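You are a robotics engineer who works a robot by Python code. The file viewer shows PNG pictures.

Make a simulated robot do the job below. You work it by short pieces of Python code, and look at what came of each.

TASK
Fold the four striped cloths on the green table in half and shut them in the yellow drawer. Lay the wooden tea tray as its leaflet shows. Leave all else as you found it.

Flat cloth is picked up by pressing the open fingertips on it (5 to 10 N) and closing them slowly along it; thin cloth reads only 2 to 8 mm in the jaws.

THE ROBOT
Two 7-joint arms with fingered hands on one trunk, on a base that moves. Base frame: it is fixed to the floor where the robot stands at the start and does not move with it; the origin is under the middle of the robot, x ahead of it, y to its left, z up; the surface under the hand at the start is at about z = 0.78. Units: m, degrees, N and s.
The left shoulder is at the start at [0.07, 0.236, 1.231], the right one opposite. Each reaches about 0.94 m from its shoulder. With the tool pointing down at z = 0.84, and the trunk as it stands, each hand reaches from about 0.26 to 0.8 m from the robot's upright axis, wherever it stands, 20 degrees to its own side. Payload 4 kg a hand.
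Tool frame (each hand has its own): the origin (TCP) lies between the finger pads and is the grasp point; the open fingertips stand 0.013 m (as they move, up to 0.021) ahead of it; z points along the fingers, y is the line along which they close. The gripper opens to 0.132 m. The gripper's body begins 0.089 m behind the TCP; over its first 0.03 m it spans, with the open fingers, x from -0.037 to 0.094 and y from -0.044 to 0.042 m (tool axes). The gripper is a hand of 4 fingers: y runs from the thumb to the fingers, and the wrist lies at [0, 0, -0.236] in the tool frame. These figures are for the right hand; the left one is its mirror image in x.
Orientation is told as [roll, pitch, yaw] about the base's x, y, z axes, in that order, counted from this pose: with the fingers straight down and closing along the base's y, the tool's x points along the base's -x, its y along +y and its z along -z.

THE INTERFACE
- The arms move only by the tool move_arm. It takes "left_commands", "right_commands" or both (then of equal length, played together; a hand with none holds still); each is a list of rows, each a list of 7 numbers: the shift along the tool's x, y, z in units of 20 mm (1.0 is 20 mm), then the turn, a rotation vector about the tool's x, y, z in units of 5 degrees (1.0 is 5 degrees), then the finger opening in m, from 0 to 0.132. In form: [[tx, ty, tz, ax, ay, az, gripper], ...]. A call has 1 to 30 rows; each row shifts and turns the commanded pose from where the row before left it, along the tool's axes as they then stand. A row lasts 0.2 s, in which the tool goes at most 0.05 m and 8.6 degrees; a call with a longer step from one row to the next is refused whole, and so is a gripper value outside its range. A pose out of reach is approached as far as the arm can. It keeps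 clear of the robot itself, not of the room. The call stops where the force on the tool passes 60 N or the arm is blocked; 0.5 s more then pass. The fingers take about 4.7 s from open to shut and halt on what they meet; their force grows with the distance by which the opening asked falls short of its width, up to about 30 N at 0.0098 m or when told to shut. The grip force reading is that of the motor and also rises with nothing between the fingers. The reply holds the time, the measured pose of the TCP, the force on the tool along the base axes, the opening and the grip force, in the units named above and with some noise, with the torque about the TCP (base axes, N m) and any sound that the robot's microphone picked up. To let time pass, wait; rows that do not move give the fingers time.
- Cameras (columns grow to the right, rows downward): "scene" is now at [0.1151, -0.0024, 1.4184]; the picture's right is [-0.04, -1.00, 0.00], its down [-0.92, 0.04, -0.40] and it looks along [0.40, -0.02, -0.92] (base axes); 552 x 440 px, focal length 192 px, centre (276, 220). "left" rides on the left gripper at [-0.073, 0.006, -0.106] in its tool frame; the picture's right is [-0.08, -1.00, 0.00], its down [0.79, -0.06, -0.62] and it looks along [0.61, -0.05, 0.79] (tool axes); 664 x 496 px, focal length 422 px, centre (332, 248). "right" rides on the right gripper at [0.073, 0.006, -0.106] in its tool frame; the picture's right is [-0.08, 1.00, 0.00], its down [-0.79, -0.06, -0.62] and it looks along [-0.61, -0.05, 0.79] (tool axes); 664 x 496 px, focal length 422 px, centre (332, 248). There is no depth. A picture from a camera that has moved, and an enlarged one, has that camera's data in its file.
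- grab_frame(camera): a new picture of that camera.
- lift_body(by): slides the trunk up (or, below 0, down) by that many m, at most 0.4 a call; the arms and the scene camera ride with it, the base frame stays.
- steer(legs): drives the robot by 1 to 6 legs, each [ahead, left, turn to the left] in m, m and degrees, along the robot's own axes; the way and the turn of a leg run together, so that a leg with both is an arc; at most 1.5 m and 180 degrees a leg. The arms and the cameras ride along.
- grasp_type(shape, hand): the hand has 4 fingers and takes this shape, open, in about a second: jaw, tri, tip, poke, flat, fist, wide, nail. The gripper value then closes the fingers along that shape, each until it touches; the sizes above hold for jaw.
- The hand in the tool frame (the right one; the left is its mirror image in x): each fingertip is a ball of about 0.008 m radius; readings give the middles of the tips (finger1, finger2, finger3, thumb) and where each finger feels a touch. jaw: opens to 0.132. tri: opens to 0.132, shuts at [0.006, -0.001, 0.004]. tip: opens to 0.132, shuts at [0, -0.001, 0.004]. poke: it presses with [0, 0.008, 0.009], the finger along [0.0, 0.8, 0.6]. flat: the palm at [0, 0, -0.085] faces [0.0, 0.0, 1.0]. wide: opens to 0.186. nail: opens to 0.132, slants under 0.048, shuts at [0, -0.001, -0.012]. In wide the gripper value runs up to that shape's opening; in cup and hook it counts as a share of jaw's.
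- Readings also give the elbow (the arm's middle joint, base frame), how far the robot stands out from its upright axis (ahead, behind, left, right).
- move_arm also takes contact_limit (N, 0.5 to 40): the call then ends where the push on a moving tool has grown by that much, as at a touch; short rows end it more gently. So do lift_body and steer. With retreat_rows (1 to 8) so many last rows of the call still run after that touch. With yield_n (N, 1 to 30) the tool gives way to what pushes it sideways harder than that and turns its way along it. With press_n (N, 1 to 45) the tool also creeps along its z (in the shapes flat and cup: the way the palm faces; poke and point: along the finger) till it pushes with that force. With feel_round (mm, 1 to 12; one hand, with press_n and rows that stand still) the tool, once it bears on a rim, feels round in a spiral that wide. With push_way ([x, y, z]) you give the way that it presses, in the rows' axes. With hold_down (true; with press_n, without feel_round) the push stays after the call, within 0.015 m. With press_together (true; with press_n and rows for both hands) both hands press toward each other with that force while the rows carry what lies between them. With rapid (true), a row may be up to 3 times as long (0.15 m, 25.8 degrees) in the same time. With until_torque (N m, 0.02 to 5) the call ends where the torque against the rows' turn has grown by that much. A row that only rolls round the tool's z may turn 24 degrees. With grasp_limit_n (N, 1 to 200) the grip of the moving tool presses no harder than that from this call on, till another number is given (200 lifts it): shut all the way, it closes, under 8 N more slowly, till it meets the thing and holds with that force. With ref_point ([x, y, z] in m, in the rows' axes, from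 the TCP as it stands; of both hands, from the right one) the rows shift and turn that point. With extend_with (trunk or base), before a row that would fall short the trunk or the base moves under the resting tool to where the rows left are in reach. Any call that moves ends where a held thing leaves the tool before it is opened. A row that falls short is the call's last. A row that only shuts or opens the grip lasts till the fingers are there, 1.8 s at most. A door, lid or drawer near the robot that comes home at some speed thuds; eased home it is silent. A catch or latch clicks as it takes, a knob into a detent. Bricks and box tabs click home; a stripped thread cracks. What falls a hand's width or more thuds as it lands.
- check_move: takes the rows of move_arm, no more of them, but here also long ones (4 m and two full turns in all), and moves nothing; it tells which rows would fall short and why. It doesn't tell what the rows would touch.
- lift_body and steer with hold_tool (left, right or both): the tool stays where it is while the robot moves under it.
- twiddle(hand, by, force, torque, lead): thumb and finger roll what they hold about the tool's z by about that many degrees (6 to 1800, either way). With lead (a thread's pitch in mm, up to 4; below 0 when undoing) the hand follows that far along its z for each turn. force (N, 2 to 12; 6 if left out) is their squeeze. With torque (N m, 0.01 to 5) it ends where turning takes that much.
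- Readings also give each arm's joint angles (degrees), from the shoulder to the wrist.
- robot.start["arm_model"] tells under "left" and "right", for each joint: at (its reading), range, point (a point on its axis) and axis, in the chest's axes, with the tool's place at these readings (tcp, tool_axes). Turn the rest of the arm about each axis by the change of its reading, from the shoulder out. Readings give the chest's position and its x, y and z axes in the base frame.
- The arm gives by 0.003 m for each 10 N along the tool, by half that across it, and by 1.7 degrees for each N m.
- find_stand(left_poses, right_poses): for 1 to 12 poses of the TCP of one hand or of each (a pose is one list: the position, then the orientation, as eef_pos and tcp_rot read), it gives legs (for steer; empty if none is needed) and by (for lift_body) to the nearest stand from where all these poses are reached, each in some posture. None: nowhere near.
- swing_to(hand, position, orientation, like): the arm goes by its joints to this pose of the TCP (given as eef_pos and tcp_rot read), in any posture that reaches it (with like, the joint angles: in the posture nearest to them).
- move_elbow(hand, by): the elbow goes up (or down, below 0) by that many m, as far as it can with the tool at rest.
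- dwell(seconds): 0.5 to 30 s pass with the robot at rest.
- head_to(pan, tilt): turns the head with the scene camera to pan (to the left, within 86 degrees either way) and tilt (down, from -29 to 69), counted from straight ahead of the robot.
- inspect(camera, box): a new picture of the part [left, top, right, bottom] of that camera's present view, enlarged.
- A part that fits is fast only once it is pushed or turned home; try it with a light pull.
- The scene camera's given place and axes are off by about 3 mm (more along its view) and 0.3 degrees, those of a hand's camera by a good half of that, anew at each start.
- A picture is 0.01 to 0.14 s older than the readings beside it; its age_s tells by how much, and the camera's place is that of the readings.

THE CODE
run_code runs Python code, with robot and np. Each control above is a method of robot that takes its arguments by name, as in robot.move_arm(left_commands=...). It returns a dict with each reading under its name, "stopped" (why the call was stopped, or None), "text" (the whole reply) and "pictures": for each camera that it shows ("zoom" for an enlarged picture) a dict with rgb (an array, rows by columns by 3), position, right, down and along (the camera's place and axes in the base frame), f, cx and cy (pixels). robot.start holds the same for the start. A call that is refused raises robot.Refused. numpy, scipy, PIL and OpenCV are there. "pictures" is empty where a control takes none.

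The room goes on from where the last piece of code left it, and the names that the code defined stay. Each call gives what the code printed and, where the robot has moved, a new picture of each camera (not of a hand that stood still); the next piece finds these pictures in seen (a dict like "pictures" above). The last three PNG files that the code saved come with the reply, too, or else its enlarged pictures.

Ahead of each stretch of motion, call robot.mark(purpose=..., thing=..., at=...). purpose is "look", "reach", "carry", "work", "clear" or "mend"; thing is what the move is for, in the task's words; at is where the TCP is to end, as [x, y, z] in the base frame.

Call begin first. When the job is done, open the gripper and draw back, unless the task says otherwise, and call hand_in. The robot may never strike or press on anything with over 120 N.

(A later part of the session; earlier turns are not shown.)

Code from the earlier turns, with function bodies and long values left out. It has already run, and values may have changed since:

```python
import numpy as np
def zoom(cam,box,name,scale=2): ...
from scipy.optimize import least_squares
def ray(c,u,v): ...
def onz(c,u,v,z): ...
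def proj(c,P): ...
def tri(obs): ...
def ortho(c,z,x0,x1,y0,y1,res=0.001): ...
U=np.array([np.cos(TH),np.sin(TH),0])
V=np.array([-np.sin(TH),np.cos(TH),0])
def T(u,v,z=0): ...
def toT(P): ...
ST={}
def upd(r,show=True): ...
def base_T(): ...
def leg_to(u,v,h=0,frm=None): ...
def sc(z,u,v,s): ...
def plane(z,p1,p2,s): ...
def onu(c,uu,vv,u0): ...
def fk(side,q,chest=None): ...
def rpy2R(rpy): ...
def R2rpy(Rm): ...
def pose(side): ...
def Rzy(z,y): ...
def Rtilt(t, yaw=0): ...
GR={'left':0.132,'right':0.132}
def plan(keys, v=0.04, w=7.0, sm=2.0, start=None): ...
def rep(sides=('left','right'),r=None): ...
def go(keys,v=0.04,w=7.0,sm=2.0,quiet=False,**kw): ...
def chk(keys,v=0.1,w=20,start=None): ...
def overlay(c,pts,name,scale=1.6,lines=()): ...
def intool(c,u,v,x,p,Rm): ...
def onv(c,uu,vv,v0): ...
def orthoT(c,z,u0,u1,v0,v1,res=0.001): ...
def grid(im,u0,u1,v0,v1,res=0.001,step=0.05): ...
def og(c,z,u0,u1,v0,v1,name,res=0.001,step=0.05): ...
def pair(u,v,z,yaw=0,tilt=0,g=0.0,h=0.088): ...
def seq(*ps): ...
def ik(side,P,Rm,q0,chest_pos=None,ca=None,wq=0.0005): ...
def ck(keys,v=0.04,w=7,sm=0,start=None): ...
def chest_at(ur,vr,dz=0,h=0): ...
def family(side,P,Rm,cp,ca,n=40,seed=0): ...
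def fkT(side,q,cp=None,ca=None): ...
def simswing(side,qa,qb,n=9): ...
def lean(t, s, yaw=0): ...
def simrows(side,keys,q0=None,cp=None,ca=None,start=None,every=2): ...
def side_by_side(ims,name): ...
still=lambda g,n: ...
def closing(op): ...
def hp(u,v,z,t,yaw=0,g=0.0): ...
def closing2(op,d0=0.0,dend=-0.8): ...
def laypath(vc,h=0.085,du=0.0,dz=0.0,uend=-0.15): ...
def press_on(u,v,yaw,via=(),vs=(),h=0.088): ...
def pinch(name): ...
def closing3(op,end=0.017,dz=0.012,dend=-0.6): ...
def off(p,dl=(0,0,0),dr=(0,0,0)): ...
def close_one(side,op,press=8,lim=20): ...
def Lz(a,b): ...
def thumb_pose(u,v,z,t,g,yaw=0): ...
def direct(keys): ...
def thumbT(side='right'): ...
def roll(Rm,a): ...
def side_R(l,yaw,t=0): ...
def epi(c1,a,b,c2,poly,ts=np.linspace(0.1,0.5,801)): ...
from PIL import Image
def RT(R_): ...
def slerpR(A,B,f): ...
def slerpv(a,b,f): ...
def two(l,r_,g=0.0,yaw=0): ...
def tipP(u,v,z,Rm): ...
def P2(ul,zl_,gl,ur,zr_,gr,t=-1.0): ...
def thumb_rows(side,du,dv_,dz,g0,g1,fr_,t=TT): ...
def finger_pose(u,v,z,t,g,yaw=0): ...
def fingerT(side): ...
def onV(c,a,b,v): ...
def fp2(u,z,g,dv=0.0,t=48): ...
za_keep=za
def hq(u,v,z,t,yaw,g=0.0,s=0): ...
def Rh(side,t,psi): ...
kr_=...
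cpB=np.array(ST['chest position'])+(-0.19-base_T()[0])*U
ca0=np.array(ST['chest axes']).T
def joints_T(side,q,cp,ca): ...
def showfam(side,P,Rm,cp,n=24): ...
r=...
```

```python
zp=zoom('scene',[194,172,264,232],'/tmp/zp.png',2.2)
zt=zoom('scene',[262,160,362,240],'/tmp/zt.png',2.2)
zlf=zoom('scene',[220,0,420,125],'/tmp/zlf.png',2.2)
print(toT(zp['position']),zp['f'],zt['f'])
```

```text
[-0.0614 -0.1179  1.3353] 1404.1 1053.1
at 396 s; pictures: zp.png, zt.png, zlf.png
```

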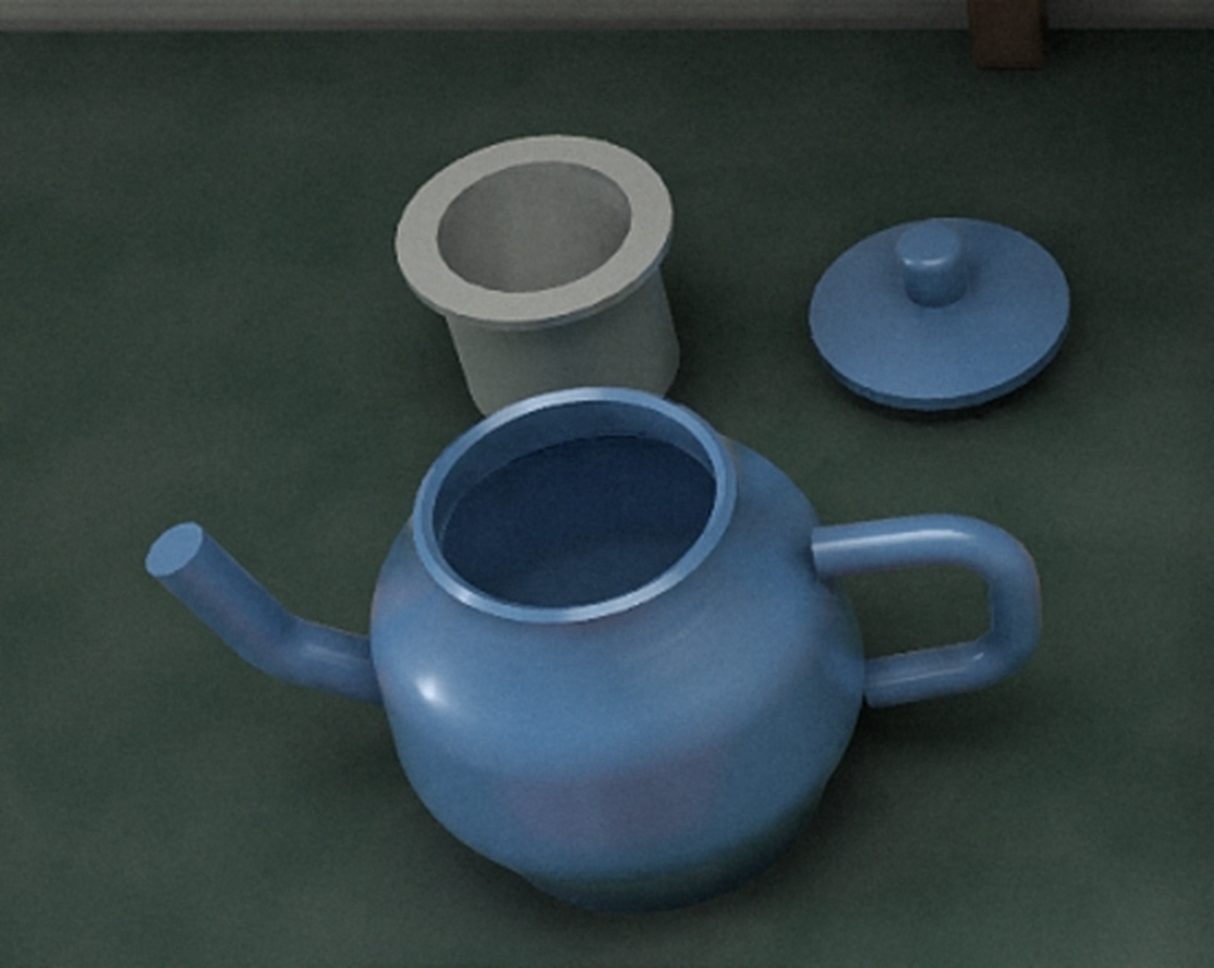

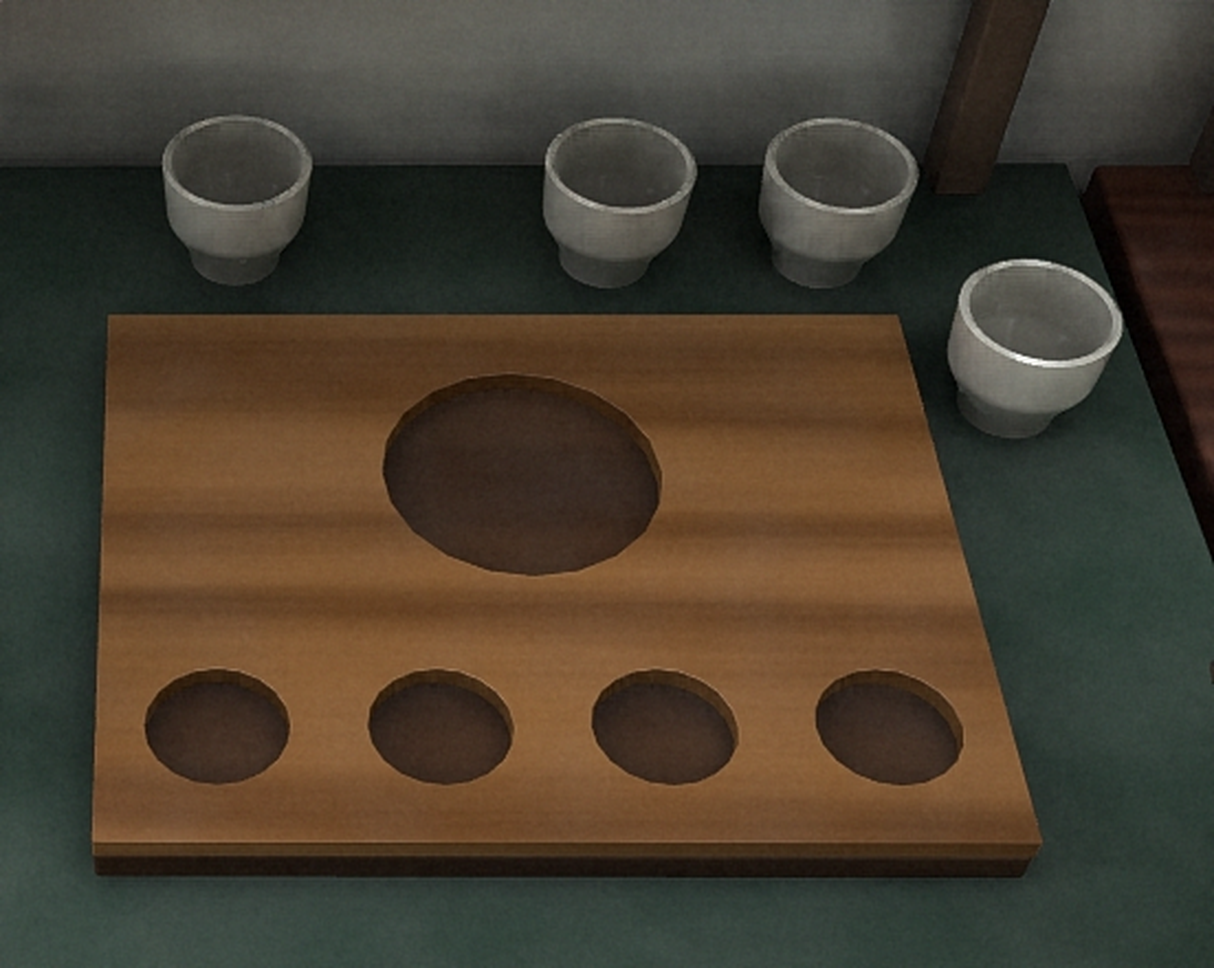

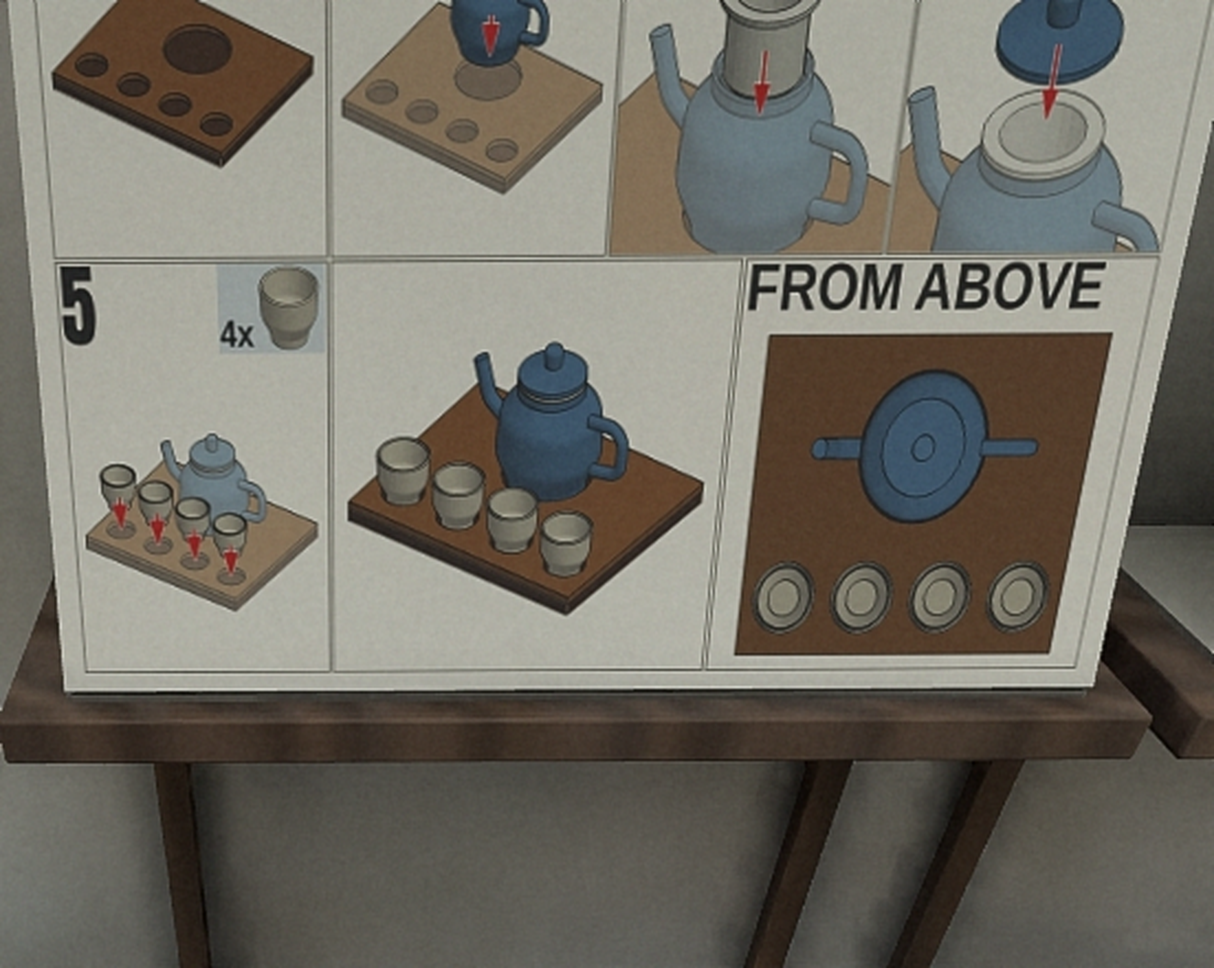

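```python
def fitc(c,pts,z,s=1.0,r=None):
    P=np.array([toT(onz(c,a/s,b/s,z))[:2] for a,b in pts])
    f=(lambda x:np.linalg.norm(P-x[:2],axis=1)-x[2]) if r is None else (lambda x:np.linalg.norm(P-x[:2],axis=1)-r)
    x0=np.array([*P.mean(0),0.03]);x0[0]+=0.005
    sol=least_squares(f,x0);x=sol.x
    if r is not None: x[2]=r
    return np.round([*x,np.abs(sol.fun).max()],4)
def circ(u,v,z,r,n=48): return [T(u+r*np.cos(a),v+r*np.sin(a),z) for a in np.linspace(0,2*np.pi,n+1)]
potrim=[(414,530),(600,387),(736,485),(556,622),(455,440),(690,412),(690,570),(460,596)]
potin=[(433,528),(596,401),(718,488),(560,607)]
for z in (0.86,0.87,0.88): print('pot rim',z,fitc(zp,potrim,z,2.2),fitc(zp,potin,z,2.2))
print('pot foot',fitc(zp,[(520,877),(570,901),(645,912),(710,900),(770,868),(815,815)],0.78,2.2))
st_out=[(396,243),(550,135),(673,208),(520,321),(430,180),(645,163),(630,280),(430,298)]
st_in=[(437,238),(550,161),(632,215),(522,292)]
for z in (0.825,0.835,0.845): print('strainer',z,fitc(zp,st_out,z,2.2),fitc(zp,st_in,z,2.2))
lid=[(809,318),(945,218),(1070,295),(930,398),(850,253),(1040,245),(1030,362),(845,375)]
for z in (0.788,0.795): print('lid',z,fitc(zp,lid,z,2.2))
for z in (0.805,0.815): print('knob',z,fitc(zp,[(896,246),(930,220),(962,241),(928,266)],z,2.2))
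rec={'big':[(383,468),(510,374),(662,478),(532,576),(415,405),(615,405),(630,545),(425,540)],
 'r1':[(145,727),(217,669),(290,727),(217,784)],'r2':[(368,723),(437,670),(514,728),(445,784)],'r3':[(591,720),(655,670),(739,731),(675,784)],'r4':[(815,718),(875,671),(963,733),(903,784)]}
for n in rec: print(n,fitc(zt,rec[n],0.796,2.2))
print('tray front bottom',toT(onz(*sc(zt,97,876,2.2),0.78)),toT(onz(*sc(zt,1023,876,2.2),0.78)))
for z in (0.792,0.796,0.80): print(z,[toT(onz(*sc(zt,a,b,2.2),z))[:2] for a,b in [(93,842),(1042,842),(108,316),(899,315)]])
cups={'c1':([(162,163),(237,115),(312,163),(237,209)],[(190,260),(205,277),(235,284),(265,276),(279,258)]),
      'c2':([(544,163),(616,118),(697,168),(622,213)],[(559,262),(575,280),(605,288),(635,279),(649,260)]),
      'c3':([(763,161),(835,118),(918,170),(846,215)],[(772,262),(790,280),(820,287),(848,280),(863,260)]),
      'c4':([(958,305),(1030,260),(1122,320),(1048,366)],[(957,402),(980,428),(1015,437),(1040,431),(1054,414)])}
for n in cups: print(n,[fitc(zt,cups[n][0],z,2.2) for z in (0.82,0.83)],fitc(zt,cups[n][1],0.78,2.2))
```

```text
pot rim 0.86 [0.3796 0.0486 0.0332 0.0004] [0.3794 0.0484 0.0294 0.0001]
pot rim 0.87 [0.3704 0.0451 0.0325 0.0004] [0.3701 0.0449 0.0288 0.0001]
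pot rim 0.88 [0.3611 0.0416 0.0318 0.0003] [0.3608 0.0414 0.0281 0.0001]
pot foot [0.3701 0.0444 0.0394 0.0005]
strainer 0.825 [0.5028 0.0852 0.0329 0.0005] [0.5028 0.0851 0.0233 0.    ]
strainer 0.835 [0.4918 0.0812 0.0322 0.0005] [0.4917 0.0811 0.0229 0.    ]
strainer 0.845 [0.4807 0.0772 0.0316 0.0005] [0.4807 0.0771 0.0224 0.    ]
lid 0.788 [ 0.5139 -0.0082  0.0326  0.001 ]
lid 0.795 [ 0.5066 -0.0096  0.0322  0.001 ]
knob 0.805 [ 0.5187 -0.0069  0.0083  0.0001]
knob 0.815 [ 0.5077 -0.009   0.0082  0.0001]
big [ 0.4613 -0.2295  0.0448  0.0003]
r1 [ 0.3574 -0.1303  0.0214  0.    ]
r2 [ 0.3573 -0.1962  0.0214  0.0001]
r3 [ 0.3575 -0.2621  0.0214  0.0002]
r4 [ 0.3575 -0.3281  0.0213  0.0002]
tray front bottom [ 0.3146 -0.0953  0.78  ] [ 0.3153 -0.3628  0.78  ]
0.792 [array([ 0.3182, -0.0944]), array([ 0.3189, -0.3656]), array([ 0.5388, -0.0945]), array([ 0.5399, -0.3667])]
0.796 [array([ 0.3154, -0.0946]), array([ 0.3161, -0.3637]), array([ 0.5344, -0.0946]), array([ 0.5355, -0.3649])]
0.8 [array([ 0.3126, -0.0948]), array([ 0.3133, -0.3619]), array([ 0.5299, -0.0948]), array([ 0.531 , -0.3631])]
c1 [array([ 0.5869, -0.1389,  0.0258,  0.0003]), array([ 0.5743, -0.1385,  0.0253,  0.0003])] [ 0.5851 -0.1387  0.0163  0.0001]
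c2 [array([ 0.5852, -0.2718,  0.0261,  0.0003]), array([ 0.5727, -0.2689,  0.0256,  0.0003])] [ 0.5836 -0.2712  0.0164  0.0006]
c3 [array([ 0.5849, -0.348 ,  0.0264,  0.0001]), array([ 0.5724, -0.3436,  0.0259,  0.0001])] [ 0.5845 -0.3479  0.0167  0.0005]
c4 [array([ 0.5105, -0.4002,  0.0259,  0.0003]), array([ 0.4994, -0.3947,  0.0254,  0.0003])] [ 0.5094 -0.3999  0.0163  0.0002]
at 396 s; pictures: none, as the robot has not moved
```

```python
def rings(u,v,prof): return [circ(u,v,z,r) for z,r in prof]
def raydist(c,a,b,s,u,v):
    p,d=ray(c,a/s,b/s);p=toT(p);d=np.array([d@U,d@V,d[2]])
    t=-((p[0]-u)*d[0]+(p[1]-v)*d[1])/(d[0]**2+d[1]**2);q=p+d*t
    return np.round([q[2],np.hypot(q[0]-u,q[1]-v)],4)
print('pot silhouette (z,r)',[raydist(zp,a,b,2.2,0.3703,0.045) for a,b in [(413,515),(385,565),(372,610),(372,650),(385,715),(405,775),(760,452),(805,500),(845,600),(864,670),(850,745),(825,790)]])
for z in (0.826,0.83,0.834):
    f=fitc(zp,st_out,z,2.2);print(z,f,'wall',[raydist(zp,a,b,2.2,f[0],f[1]) for a,b in [(447,318),(470,390),(661,268),(679,345)]],'foot',[np.hypot(*(toT(onz(*sc(zp,a,b,2.2),0.78))[:2]-f[:2])).round(4) for a,b in [(483,412),(668,393),(678,370)]])
for z in (0.79,0.793,0.796):
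    f=fitc(zp,lid,z,2.2);print(z,f,'knob top z',[(zz,fitc(zp,[(896,246),(930,220),(962,241),(928,266)],zz,2.2)[:2]) for zz in (z+0.017,z+0.02)])
    print('   knob base',fitc(zp,[(906,290),(935,306),(967,286),(950,303),(918,302)],z+0.002,2.2),'disc bottom z at front',[np.hypot(*(toT(onz(*sc(zp,925,410,2.2),zz))[:2]-f[:2])).round(4) for zz in (z-0.003,z-0.005)])
print('cup wall',[raydist(zt,a,b,2.2,0.585,-0.1388) for a,b in [(163,170),(166,210),(172,228),(188,255),(190,262),(311,170),(305,215),(297,233),(281,253),(278,262)]])
print('spout tip',[toT(onz(*sc(zp,175,549,2.2),z)) for z in (0.874,)],'handle',[toT(ray(*sc(zp,a,b,2.2))[0]+ray(*sc(zp,a,b,2.2))[1]*((0.3703-toT(zp['position'])[0])/(ray(*sc(zp,a,b,2.2))[1]@U))) for a,b in [(175,549),(815,552),(960,537),(1017,590),(990,662),(868,684),(285,650),(380,670)]])
```

```text
pot silhouette (z,r) [array([0.8797, 0.0313]), array([0.8694, 0.0397]), array([0.8588, 0.0452]), array([0.848 , 0.0481]), array([0.8283, 0.0505]), array([0.8082, 0.0512]), array([0.8734, 0.0385]), array([0.8576, 0.0454]), array([0.8249, 0.0495]), array([0.8008, 0.0505]), array([0.7749, 0.044 ]), array([0.7597, 0.0362])]
0.826 [0.5017 0.0848 0.0328 0.0005] wall [array([0.8047, 0.0263]), array([0.7799, 0.0263]), array([0.8047, 0.0269]), array([0.7782, 0.0267])] foot [np.float64(0.0265), np.float64(0.028), np.float64(0.0273)]
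0.83 [0.4973 0.0832 0.0326 0.0005] wall [array([0.8089, 0.0261]), array([0.7842, 0.0261]), array([0.8089, 0.0267]), array([0.7826, 0.0265])] foot [np.float64(0.0251), np.float64(0.025), np.float64(0.0255)]
0.834 [0.4929 0.0816 0.0323 0.0005] wall [array([0.813 , 0.0259]), array([0.7886, 0.0259]), array([0.813 , 0.0265]), array([0.7869, 0.0263])] foot [np.float64(0.0246), np.float64(0.0226), np.float64(0.0246)]
0.79 [ 0.5118 -0.0086  0.0325  0.001 ] knob top z [(0.807, array([ 0.5165, -0.0073])), (0.81, array([ 0.5132, -0.008 ]))]
   knob base [ 0.5175 -0.0075  0.0078  0.0001] disc bottom z at front [np.float64(0.0339), np.float64(0.0319)]
0.793 [ 0.5087 -0.0092  0.0323  0.001 ] knob top z [(0.81, array([ 0.5132, -0.008 ])), (0.8130000000000001, array([ 0.5099, -0.0086]))]
   knob base [ 0.5143 -0.0081  0.0078  0.0001] disc bottom z at front [np.float64(0.0337), np.float64(0.0318)]
0.796 [ 0.5055 -0.0098  0.0321  0.001 ] knob top z [(0.8130000000000001, array([ 0.5099, -0.0086])), (0.8160000000000001, array([ 0.5066, -0.0092]))]
   knob base [ 0.5111 -0.0087  0.0077  0.0001] disc bottom z at front [np.float64(0.0335), np.float64(0.0315)]
cup wall [array([0.8177, 0.0255]), array([0.8001, 0.0245]), array([0.7919, 0.0224]), array([0.7793, 0.0166]), array([0.7761, 0.0159]), array([0.8192, 0.0258]), array([0.7993, 0.0246]), array([0.7909, 0.0222]), array([0.7813, 0.0168]), array([0.777 , 0.0159])]
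spout tip [array([0.3532, 0.1218, 0.874 ])] handle [array([0.3703, 0.1316, 0.855 ]), array([ 0.3703, -0.0019,  0.8544]), array([ 0.3703, -0.0326,  0.8591]), array([ 0.3703, -0.043 ,  0.8425]), array([ 0.3703, -0.035 ,  0.8187]), array([ 0.3703, -0.0074,  0.8111]), array([0.3703, 0.1177, 0.8224]), array([0.3703, 0.0988, 0.8156])]
at 396 s; pictures: none, as the robot has not moved
```

```python
X,e=tri([sc(za_keep,68,388,2),sc(zp,175,549,2.2)]);print('spout',toT(X),e)
X2,e=tri([sc(za_keep,205,370,2),sc(zp,576,504,2.2)]);print('rim',toT(X2),e)
RPot=Rtilt(29,9);GP=T(0.3703,0.045,0.828)
k={'left':[(T(0.235,0.10,0.905),Rtilt(15,5),0.132),(GP-0.09*RPot[:,2],RPot,0.132)]}
ck(k)
robot.mark(purpose='reach',thing='teapot',at=list(GP))
r=go(k,v=[0.013,0.012],w=5,sm=2)
cl=robot.grab_frame(camera='left')['pictures']['left'];L1=cl
Image.fromarray(cl['rgb']).resize((1328,992),Image.LANCZOS).save('/tmp/cl.png')
```

```text
spout [0.3674 0.1291 0.8584] [0.0007735004120677243, 0.0007735004120678119]
rim [0.3716 0.0452 0.8677] [0.00035457981268417315, 0.0003545798126840945]
6 ['every row is in reach']
  | left joints allow a turn about the tool's z of: [190.0, -160.0]
left T [0.3265 0.0394 0.9066] rpyT [-29.   -0.1  99. ] F [ 0.2  0.2 -0.7] w 0.1311 gf 0.1 q [122.3, 31.6, -116.0, 128.7, -73.4, -12.1, 12.9] elb [0.1458 0.2764 1.2871]
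t 401.2 base [-0.1924 -0.1164 -0.2   ] chest z 1.132
at 401 s; pictures: scene, left, cl.png
```

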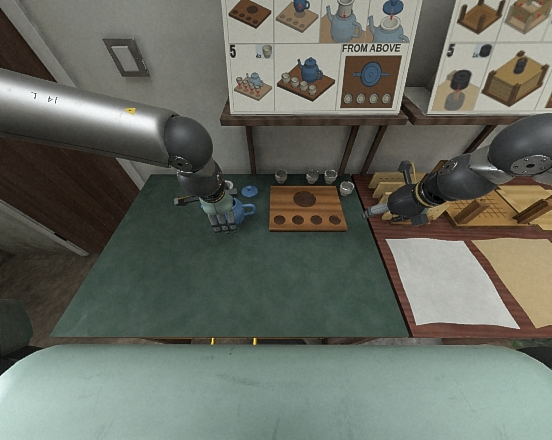

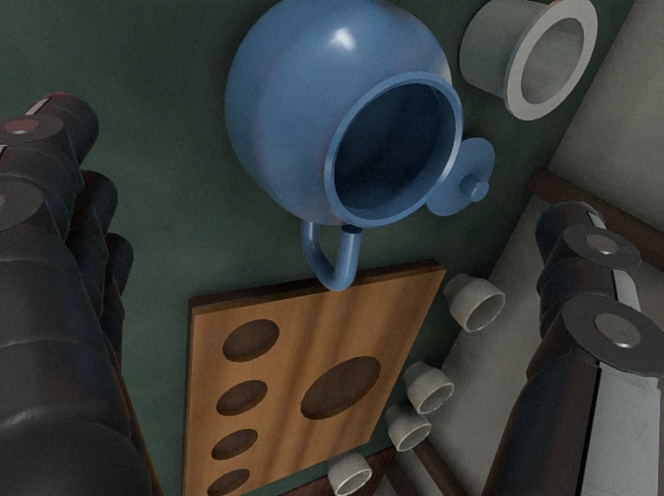

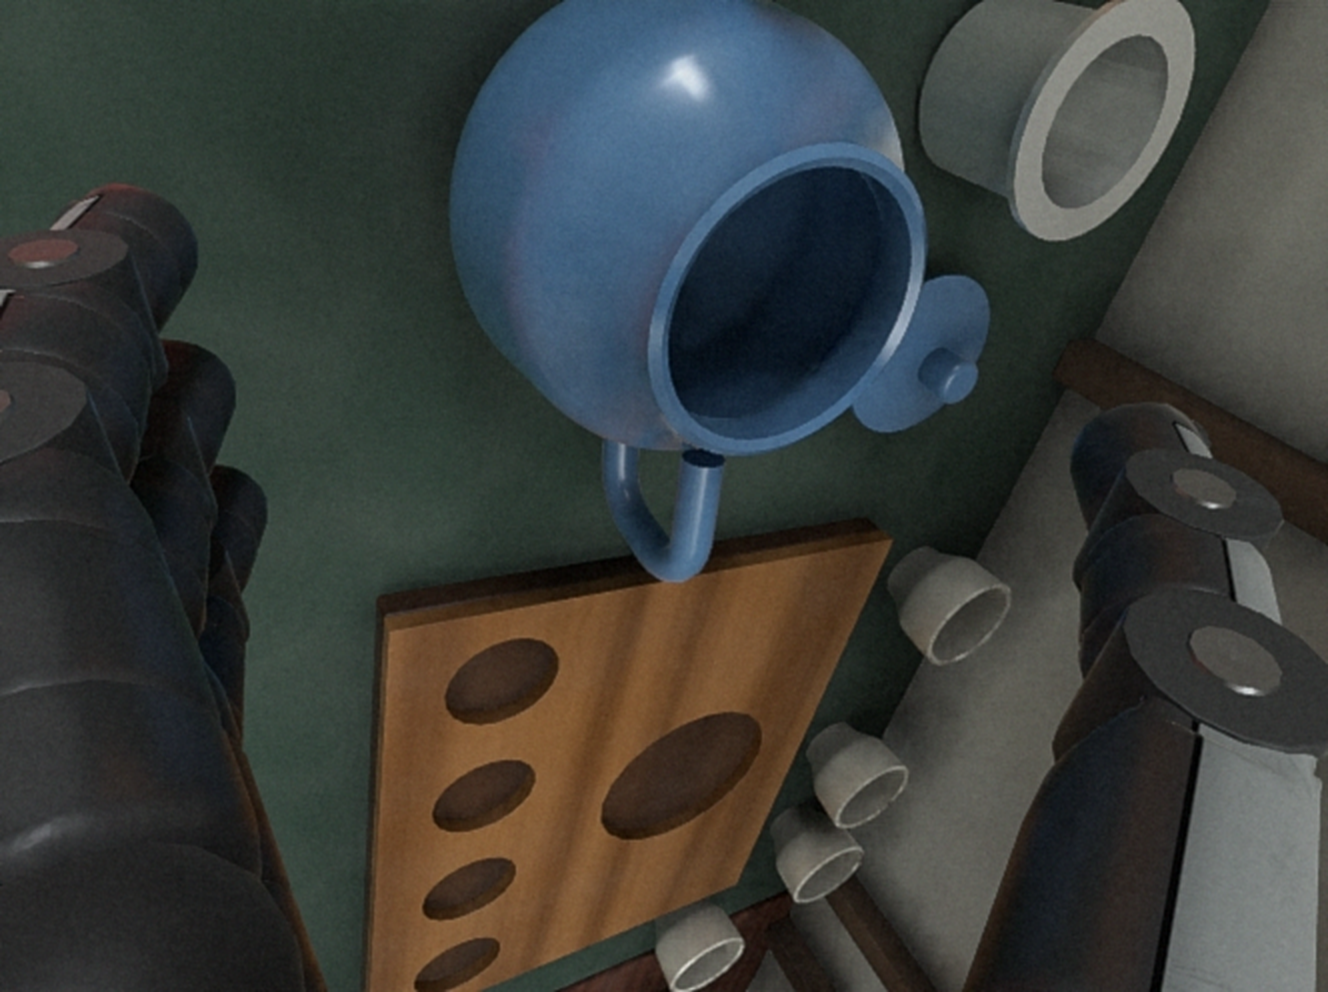

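```python
M=dict(pot=(0.3703,0.045),st=(0.498,0.0836),lid=(0.5105,-0.009))
def model_lines():
    L=rings(*M['pot'],[(0.87,0.0325),(0.87,0.0288),(0.82,0.051)])+rings(*M['st'],[(0.829,0.0326),(0.829,0.0231),(0.78,0.0262)])+rings(*M['lid'],[(0.792,0.0324),(0.813,0.008)])
    L+=[circ(0.4603,-0.2293,0.797,0.0447)]+[circ(0.3567,v,0.797,0.0214) for v in (-0.1303,-0.1961,-0.2619,-0.3277)]
    L+=[circ(u,v,0.8213,0.0258) for u,v in [(0.585,-0.1388),(0.5836,-0.2713),(0.584,-0.3477),(0.509,-0.3997)]]
    return L
overlay(cl,[],'/tmp/o.png',2,lines=model_lines())
zt2=robot.inspect(camera='scene',box=[262,160,362,240])['pictures']['zoom']
overlay(zt2,[],'/tmp/o2.png',2.2,lines=model_lines())
print(toT(zt2['position']),toT(zt['position']),zt2['along'],zt['along'])
print('rim',fitc(cl,[(648,345),(835,142),(926,245),(745,455),(700,215),(880,380)],0.87,2))
for n,a,b in [('h top',(703,458),(815,552)),('h bend',(680,560),(985,545))]:
    X,e=tri([sc(cl,*a,2),sc(zp,*b,2.2)]);print(n,toT(X),e)
```

```text
[-0.0645 -0.1188  1.3364] [-0.0614 -0.1179  1.3353] [ 0.5886  0.1765 -0.7889] [ 0.5874  0.1757 -0.79  ]
rim [0.3789 0.0438 0.0357 0.0014]
h top [ 0.3752 -0.0013  0.8532] [0.0028147506301919147, 0.0028147506301921007]
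h bend [ 0.3787 -0.0365  0.8515] [0.0027728579549224012, 0.002772857954922515]
at 401 s; pictures: o.png, o2.png
```

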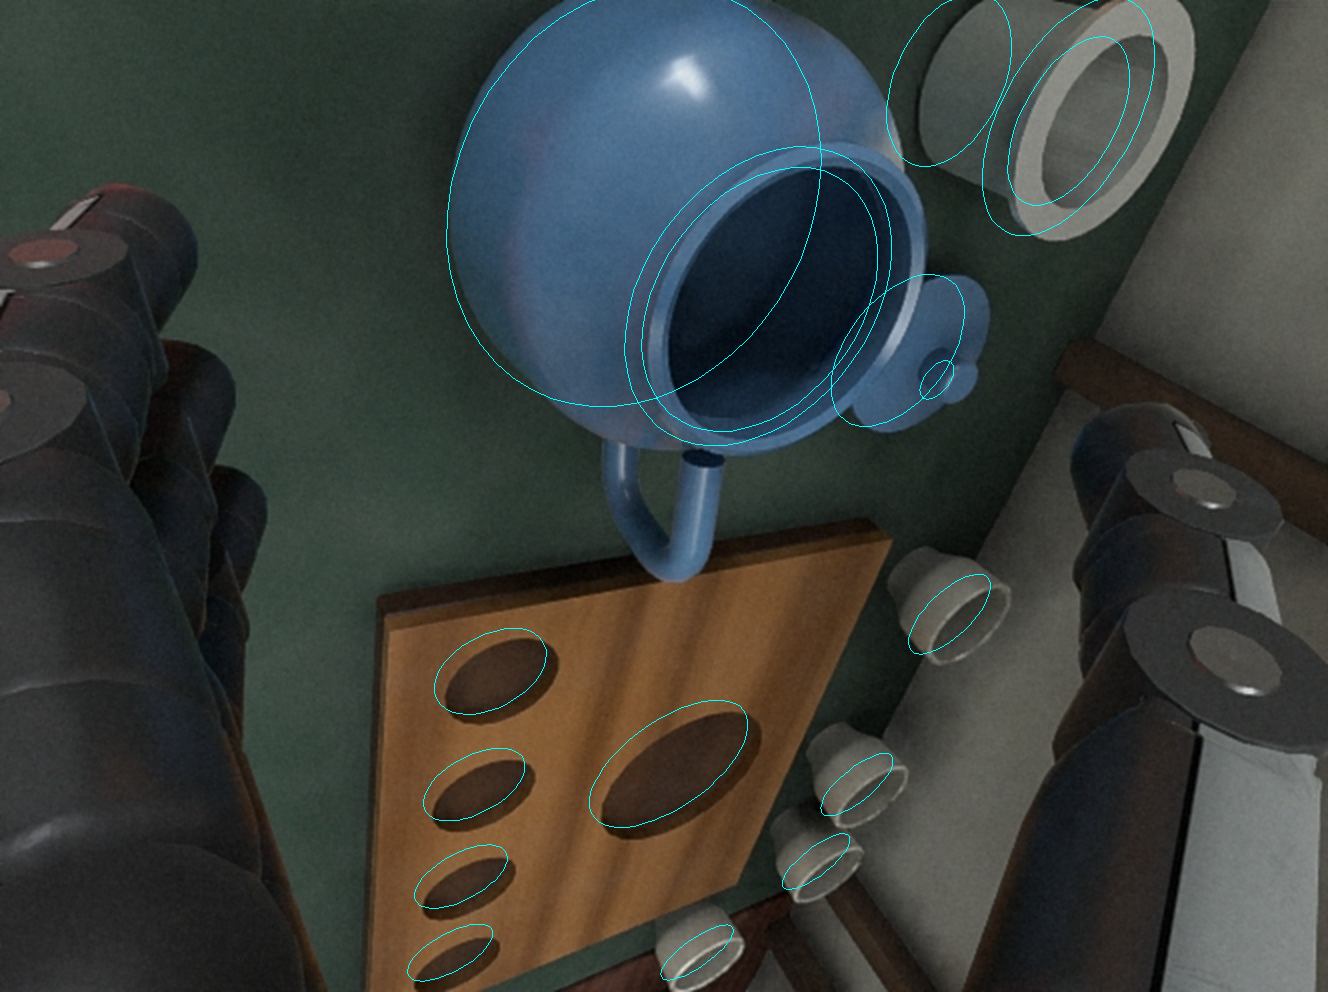

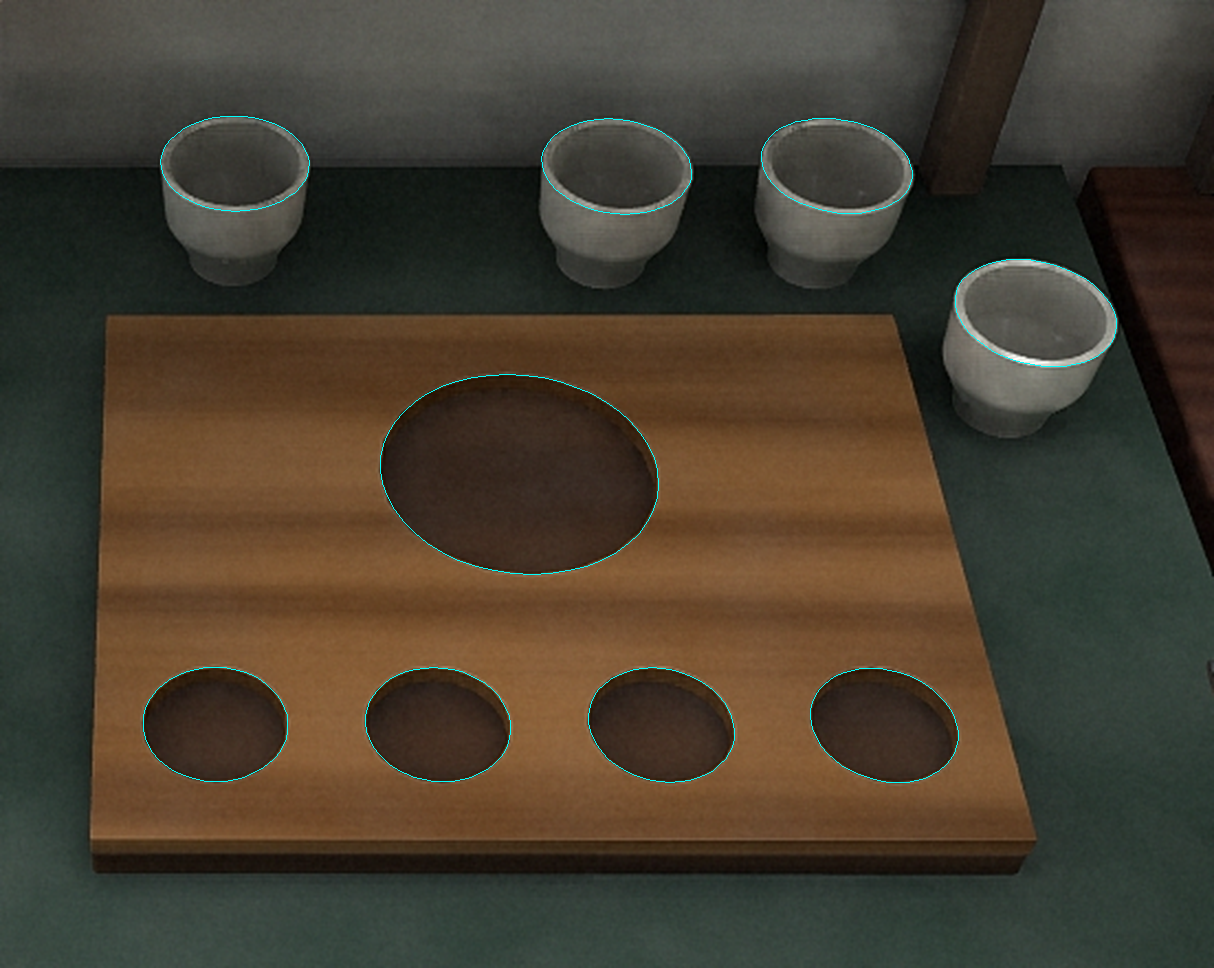

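```python
def fit_off(c,obs,s=1.0,rot=False):
    # obs: list of ((u,v,z,r),[pixels]); returns the shift of the model in table axes
    def res(x):
        out=[]
        for (u,v,z,r),px in obs:
            C=proj(c,np.array(circ(u+x[0],v+x[1],z+x[2],r,360)))
            for a,b in px:
                d=np.linalg.norm(C-np.array([a,b])/s,axis=1);i=d.argmin()
                t=C[min(i+1,360)]-C[max(i-1,0)];t/=np.linalg.norm(t)
                q=np.array([a,b])/s-C[i];out.append(q[0]*t[1]-q[1]*t[0])
        return np.array(out)
    sol=least_squares(res,np.zeros(3),diff_step=None,x_scale=0.001,method='lm');return sol.x.round(4),np.abs(sol.fun).max().round(1)
o_pot=((0.3703,0.045,0.87,0.0325),[(648,345),(835,142),(926,245),(745,455),(705,210),(880,382)])
o_st=((0.498,0.0836,0.829,0.0231),[(1042,175),(1143,35),(1168,70),(1068,208)])
o_big=((0.4603,-0.2293,0.797,0.0447),[(602,812),(735,712),(761,738),(632,839)])
o_r1=((0.3567,-0.1303,0.797,0.0214),[(445,695),(522,638),(558,667),(480,724)])
o_r3=((0.3567,-0.2619,0.797,0.0214),[(423,905),(495,858),(516,872),(442,919)])
o_c1=((0.585,-0.1388,0.8213,0.0258),[(928,650),(1000,582),(1010,597),(940,663)])
print('all',fit_off(cl,[o_pot,o_st,o_big,o_r1,o_r3,o_c1],2))
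print('pot',fit_off(cl,[o_pot],2),'pot+st',fit_off(cl,[o_pot,o_st],2),'tray',fit_off(cl,[o_big,o_r1,o_r3],2))
```

```text
all (array([-0.    ,  0.0034,  0.0095]), np.float64(2.7))
pot (array([-0.0018,  0.0039,  0.0108]), np.float64(2.7)) pot+st (array([-0.0016,  0.0035,  0.0108]), np.float64(2.5)) tray (array([0.0007, 0.0035, 0.009 ]), np.float64(1.5))
at 401 s; pictures: none, as the robot has not moved
```

```python
RPot=Rtilt(29,3);CP=T(0.369,0.0487,0.838)
GP=CP+RPot@np.array([0,0.003,-0.003])
k={'left':[(GP-0.05*RPot[:,2],RPot,0.132),(GP,RPot,0.128)]}
robot.mark(purpose='reach',thing='teapot',at=list(GP))
r=go(k,v=[0.02,0.014],w=4,sm=2)
if not r['stopped']:
    r=upd(robot.move_arm(left_commands=still(0.112,1)+still(0.09,2),grasp_limit_n=20));GR['left']=0.09;rep(['left'],r)
print(ST['left_fingertips'],ST['left_touch'])
zp2=zoom('scene',[190,165,270,240],'/tmp/zp.png',1.8)
```

```text
| left joints allow a turn about the tool's z of: [170.0, -180.0]
left T [0.3643 0.0487 0.8393] rpyT [-28.9  -0.1  93. ] F [ 0.5  0.2 -1. ] w 0.1274 gf 0.0 q [113.6, 34.4, -121.2, 121.2, -63.4, -21.1, -4.3] elb [0.1587 0.2922 1.2371]
t 403.3 base [-0.1924 -0.1164 -0.2   ] chest z 1.1304
  | left_touch: [[-0.0208, 0.0457, 0.0059], [0.0, 0.0511, 0.0064], [0.0211, 0.0481, 0.0055], [0.0002, -0.0495, 0.0007]]
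  | left joints allow a turn about the tool's z of: [170.0, -180.0]
left T [0.3645 0.0487 0.8397] rpyT [-28.8  -0.   93. ] F [1.8 0.2 0.7] w 0.0924 gf 10.3 q [113.6, 34.5, -121.1, 121.1, -63.4, -20.9, -4.3] elb [0.1587 0.2922 1.2371]
t 405.8 base [-0.1924 -0.1164 -0.2   ] chest z 1.1305
[[-0.0232, 0.0518, 0.0061], [0.0003, 0.056, 0.0054], [0.0228, 0.0529, 0.0055], [-0.0002, -0.0573, 0.0041]] [[-0.0208, 0.0457, 0.0059], [0.0, 0.0511, 0.0064], [0.0211, 0.0481, 0.0055], [0.0002, -0.0495, 0.0007]]
at 406 s; pictures: scene, left, zp.png
```

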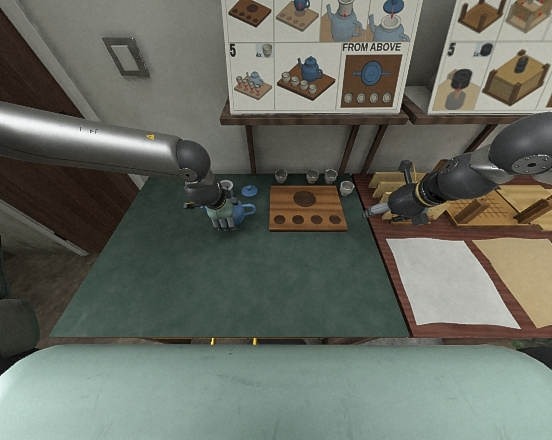

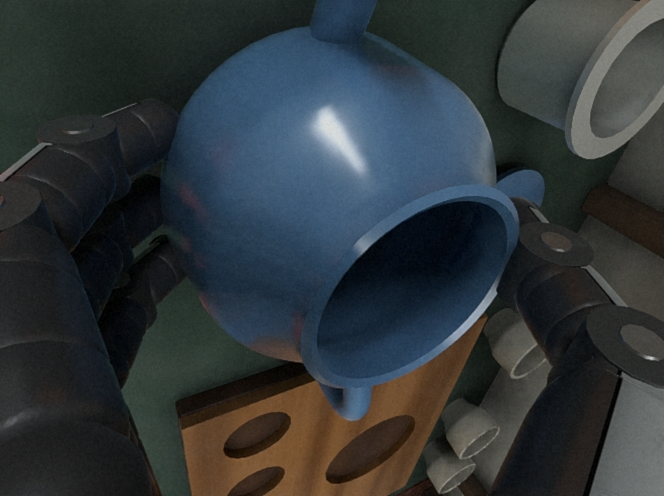

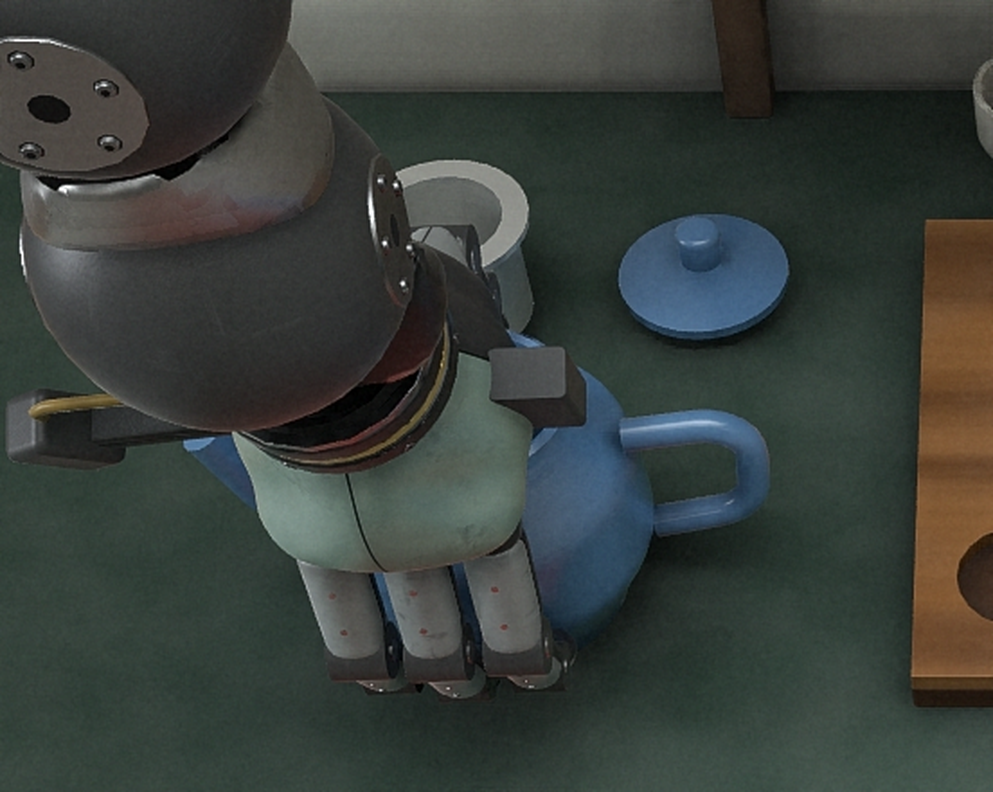

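```python
pl,Rl=pose('left');cT=Rl.T@(CP-pl);print(cT)
def potpose(u,v,z,yaw,g=0.08):
    Rm=Rtilt(29,yaw);return (T(u,v,z)-Rm@cT,Rm,g)
k={'left':[potpose(0.369,0.0487,0.862,3),potpose(0.378,0.0,0.878,2),potpose(0.43,-0.16,0.878,0.5),potpose(0.461,-0.226,0.864,0)]}
ck(k);q=simrows('left',k['left'],every=20);print(joints_T('left',q,np.array(ST['chest position']),np.array(ST['chest axes']).T)[3:])
robot.mark(purpose='carry',thing='teapot',at=list(potpose(0.461,-0.226,0.848,0)[0]))
r=upd(robot.move_arm(left_commands=still(0.08,2),grasp_limit_n=20));GR['left']=0.08;print(ST['left_finger_force'])
r=go(k,v=[0.012,0.024,0.03,0.02],w=4,sm=2)
print(joints_T('left',ST['left_joint angles'],np.array(ST['chest position']),np.array(ST['chest axes']).T)[3:])
zt2=zoom('scene',[262,160,362,240],'/tmp/zt.png',2)
```

```text
[ 0.0002 -0.0031  0.0036]
8 ['every row is in reach']
   [0.3673 0.0339 0.8685] [ 116.   32. -119.  120.  -65.  -17.   -3.] 0.0
   [ 0.4565 -0.2258  0.8657] [ 108.  -11. -115.   70.  -65.   -3.   -7.] 0.0
[[ 0.198   0.0228  1.2202]
 [ 0.3073 -0.2253  1.1429]
 [ 0.342  -0.2257  1.0725]
 [ 0.3686 -0.2258  1.0244]]
20.0
  | left_touch: [[-0.0211, 0.0453, 0.0063], [-0.0007, 0.051, 0.0051], [0.0209, 0.048, 0.005], [0.0002, -0.0499, 0.0012]]
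  | left joints allow a turn about the tool's z of: [110.0, -190.0]
left T [ 0.457  -0.2266  0.8657] rpyT [-29.2   0.2  90.2] F [ 0.6  0.5 -3.8] w 0.0905 gf 19.9 q [107.8, -10.5, -114.4, 71.4, -65.3, -4.0, -6.2] elb [0.1997 0.0265 1.2231]
t 409.9 base [-0.1924 -0.1164 -0.2   ] chest z 1.1321
[[ 0.1994  0.0245  1.2233]
 [ 0.3034 -0.2256  1.1452]
 [ 0.3372 -0.2261  1.0744]
 [ 0.3642 -0.2261  1.0265]]
at 410 s; pictures: scene, left, zt.png
```

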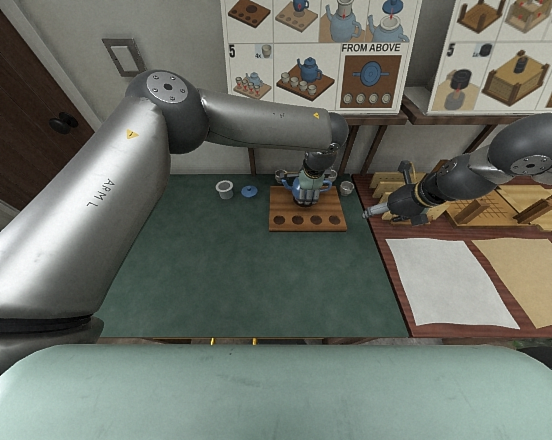

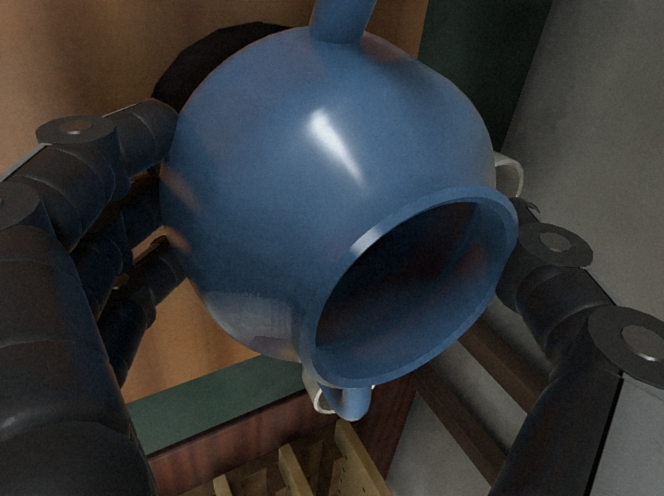

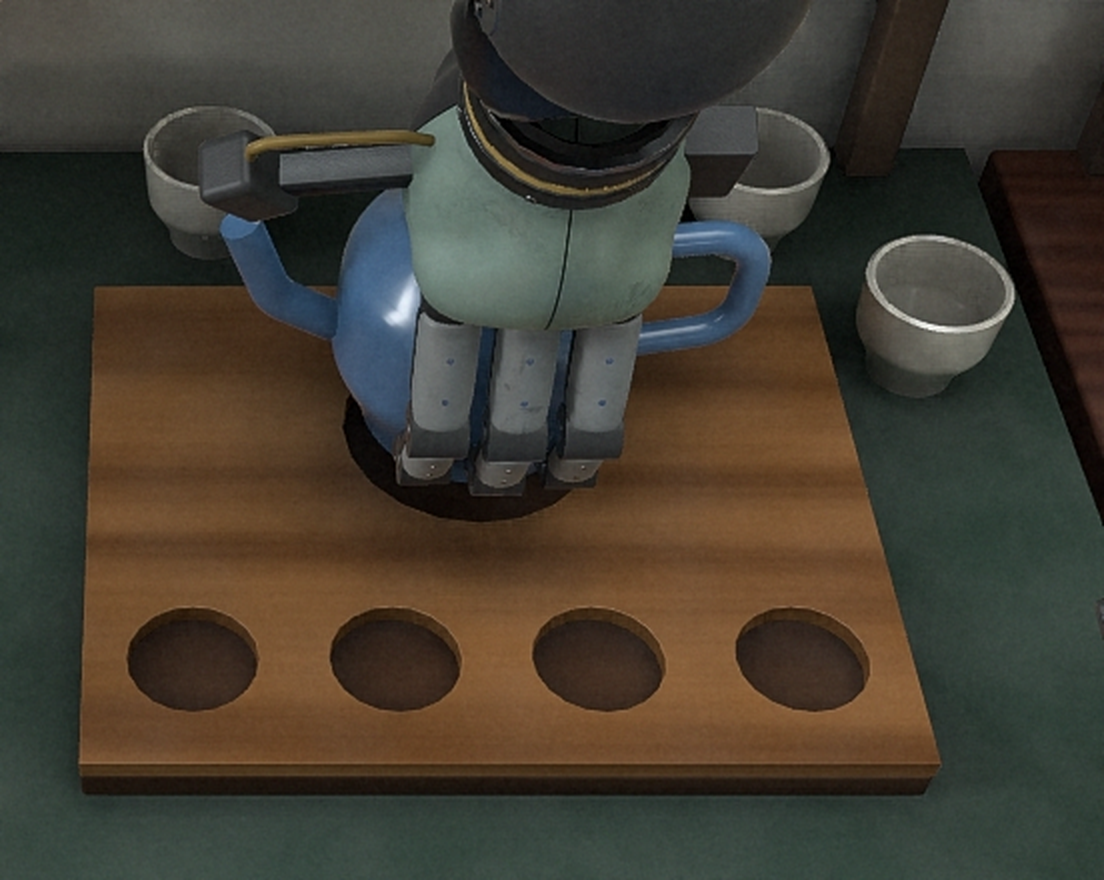

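```python
cl=seen['left']
Image.fromarray((255*(cl['rgb']/255.)**0.6).astype('uint8')).resize((1328,992),Image.LANCZOS).save('/tmp/cl.png')
print('rim',fit_off(cl,[((0.461,-0.226,0.906,0.0325),[(302,335),(476,186),(518,226),(347,387),(350,243),(450,345)])]))
for z in (0.800,0.803,0.806): print('recess',z,fitc(cl,[(153,95),(161,72),(185,48),(218,29),(256,22),(288,27)],z),fitc(cl,[(153,95),(161,72),(185,48),(218,29),(256,22),(288,27)],z,r=0.0447))
print('tray far edge',toT(onz(cl,430,0,0.803)),toT(onz(cl,419,55,0.803)),'right edge',toT(onz(cl,128,405,0.803)),toT(onz(cl,260,356,0.803)))
u0=0.4603
def onU(c,a,b,s,u):
    p,d=ray(c,a/s,b/s);return toT(p+d*(u-toT(p)[0])/(d@U))
print('scene',[onU(zt2,a,b,2,u0) for a,b in [(241,228),(335,320),(753,270),(640,338),(715,238)]])
print('before',[onU(zp,a,b,2.2,u) for a,b,u in [(175,549,0.366),(380,670,0.368),(1017,590,0.3745),(868,684,0.373),(960,537,0.374)]])
print('belly',raydist(zt2,333,345,2,0.4603,-0.2293),raydist(zt2,340,280,2,0.4603,-0.2293))
print('recess now',fitc(zt2,[(343,425),(360,470),(420,510),(480,521),(540,510),(572,490)],0.797,2))
```

```text
rim (array([-0.0009, -0.0004, -0.0023]), np.float64(4.2))
recess 0.8 [ 0.4577 -0.2268  0.0429  0.0006] [ 0.4585 -0.2287  0.0447  0.0007]
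recess 0.803 [ 0.4566 -0.2254  0.042   0.0006] [ 0.4577 -0.2281  0.0447  0.0007]
recess 0.806 [ 0.4555 -0.224   0.0412  0.0006] [ 0.4569 -0.2276  0.0447  0.0008]
tray far edge [ 0.533  -0.1764  0.803 ] [ 0.5329 -0.1975  0.803 ] right edge [ 0.3806 -0.3649  0.803 ] [ 0.4548 -0.3652  0.803 ]
scene [array([ 0.4603, -0.1454,  0.8883]), array([ 0.4603, -0.1781,  0.8485]), array([ 0.4603, -0.3133,  0.8706]), array([ 0.4603, -0.2818,  0.8403]), array([ 0.4603, -0.2981,  0.8841])]
before [array([0.366 , 0.1292, 0.8598]), array([0.368 , 0.0976, 0.8184]), array([ 0.3745, -0.0422,  0.8377]), array([ 0.373 , -0.0067,  0.8078]), array([ 0.374 , -0.0319,  0.855 ])]
belly [0.8317 0.0508] [0.8613 0.0504]
recess now [ 0.4609 -0.229   0.0448  0.0003]
at 410 s; pictures: cl.png
```

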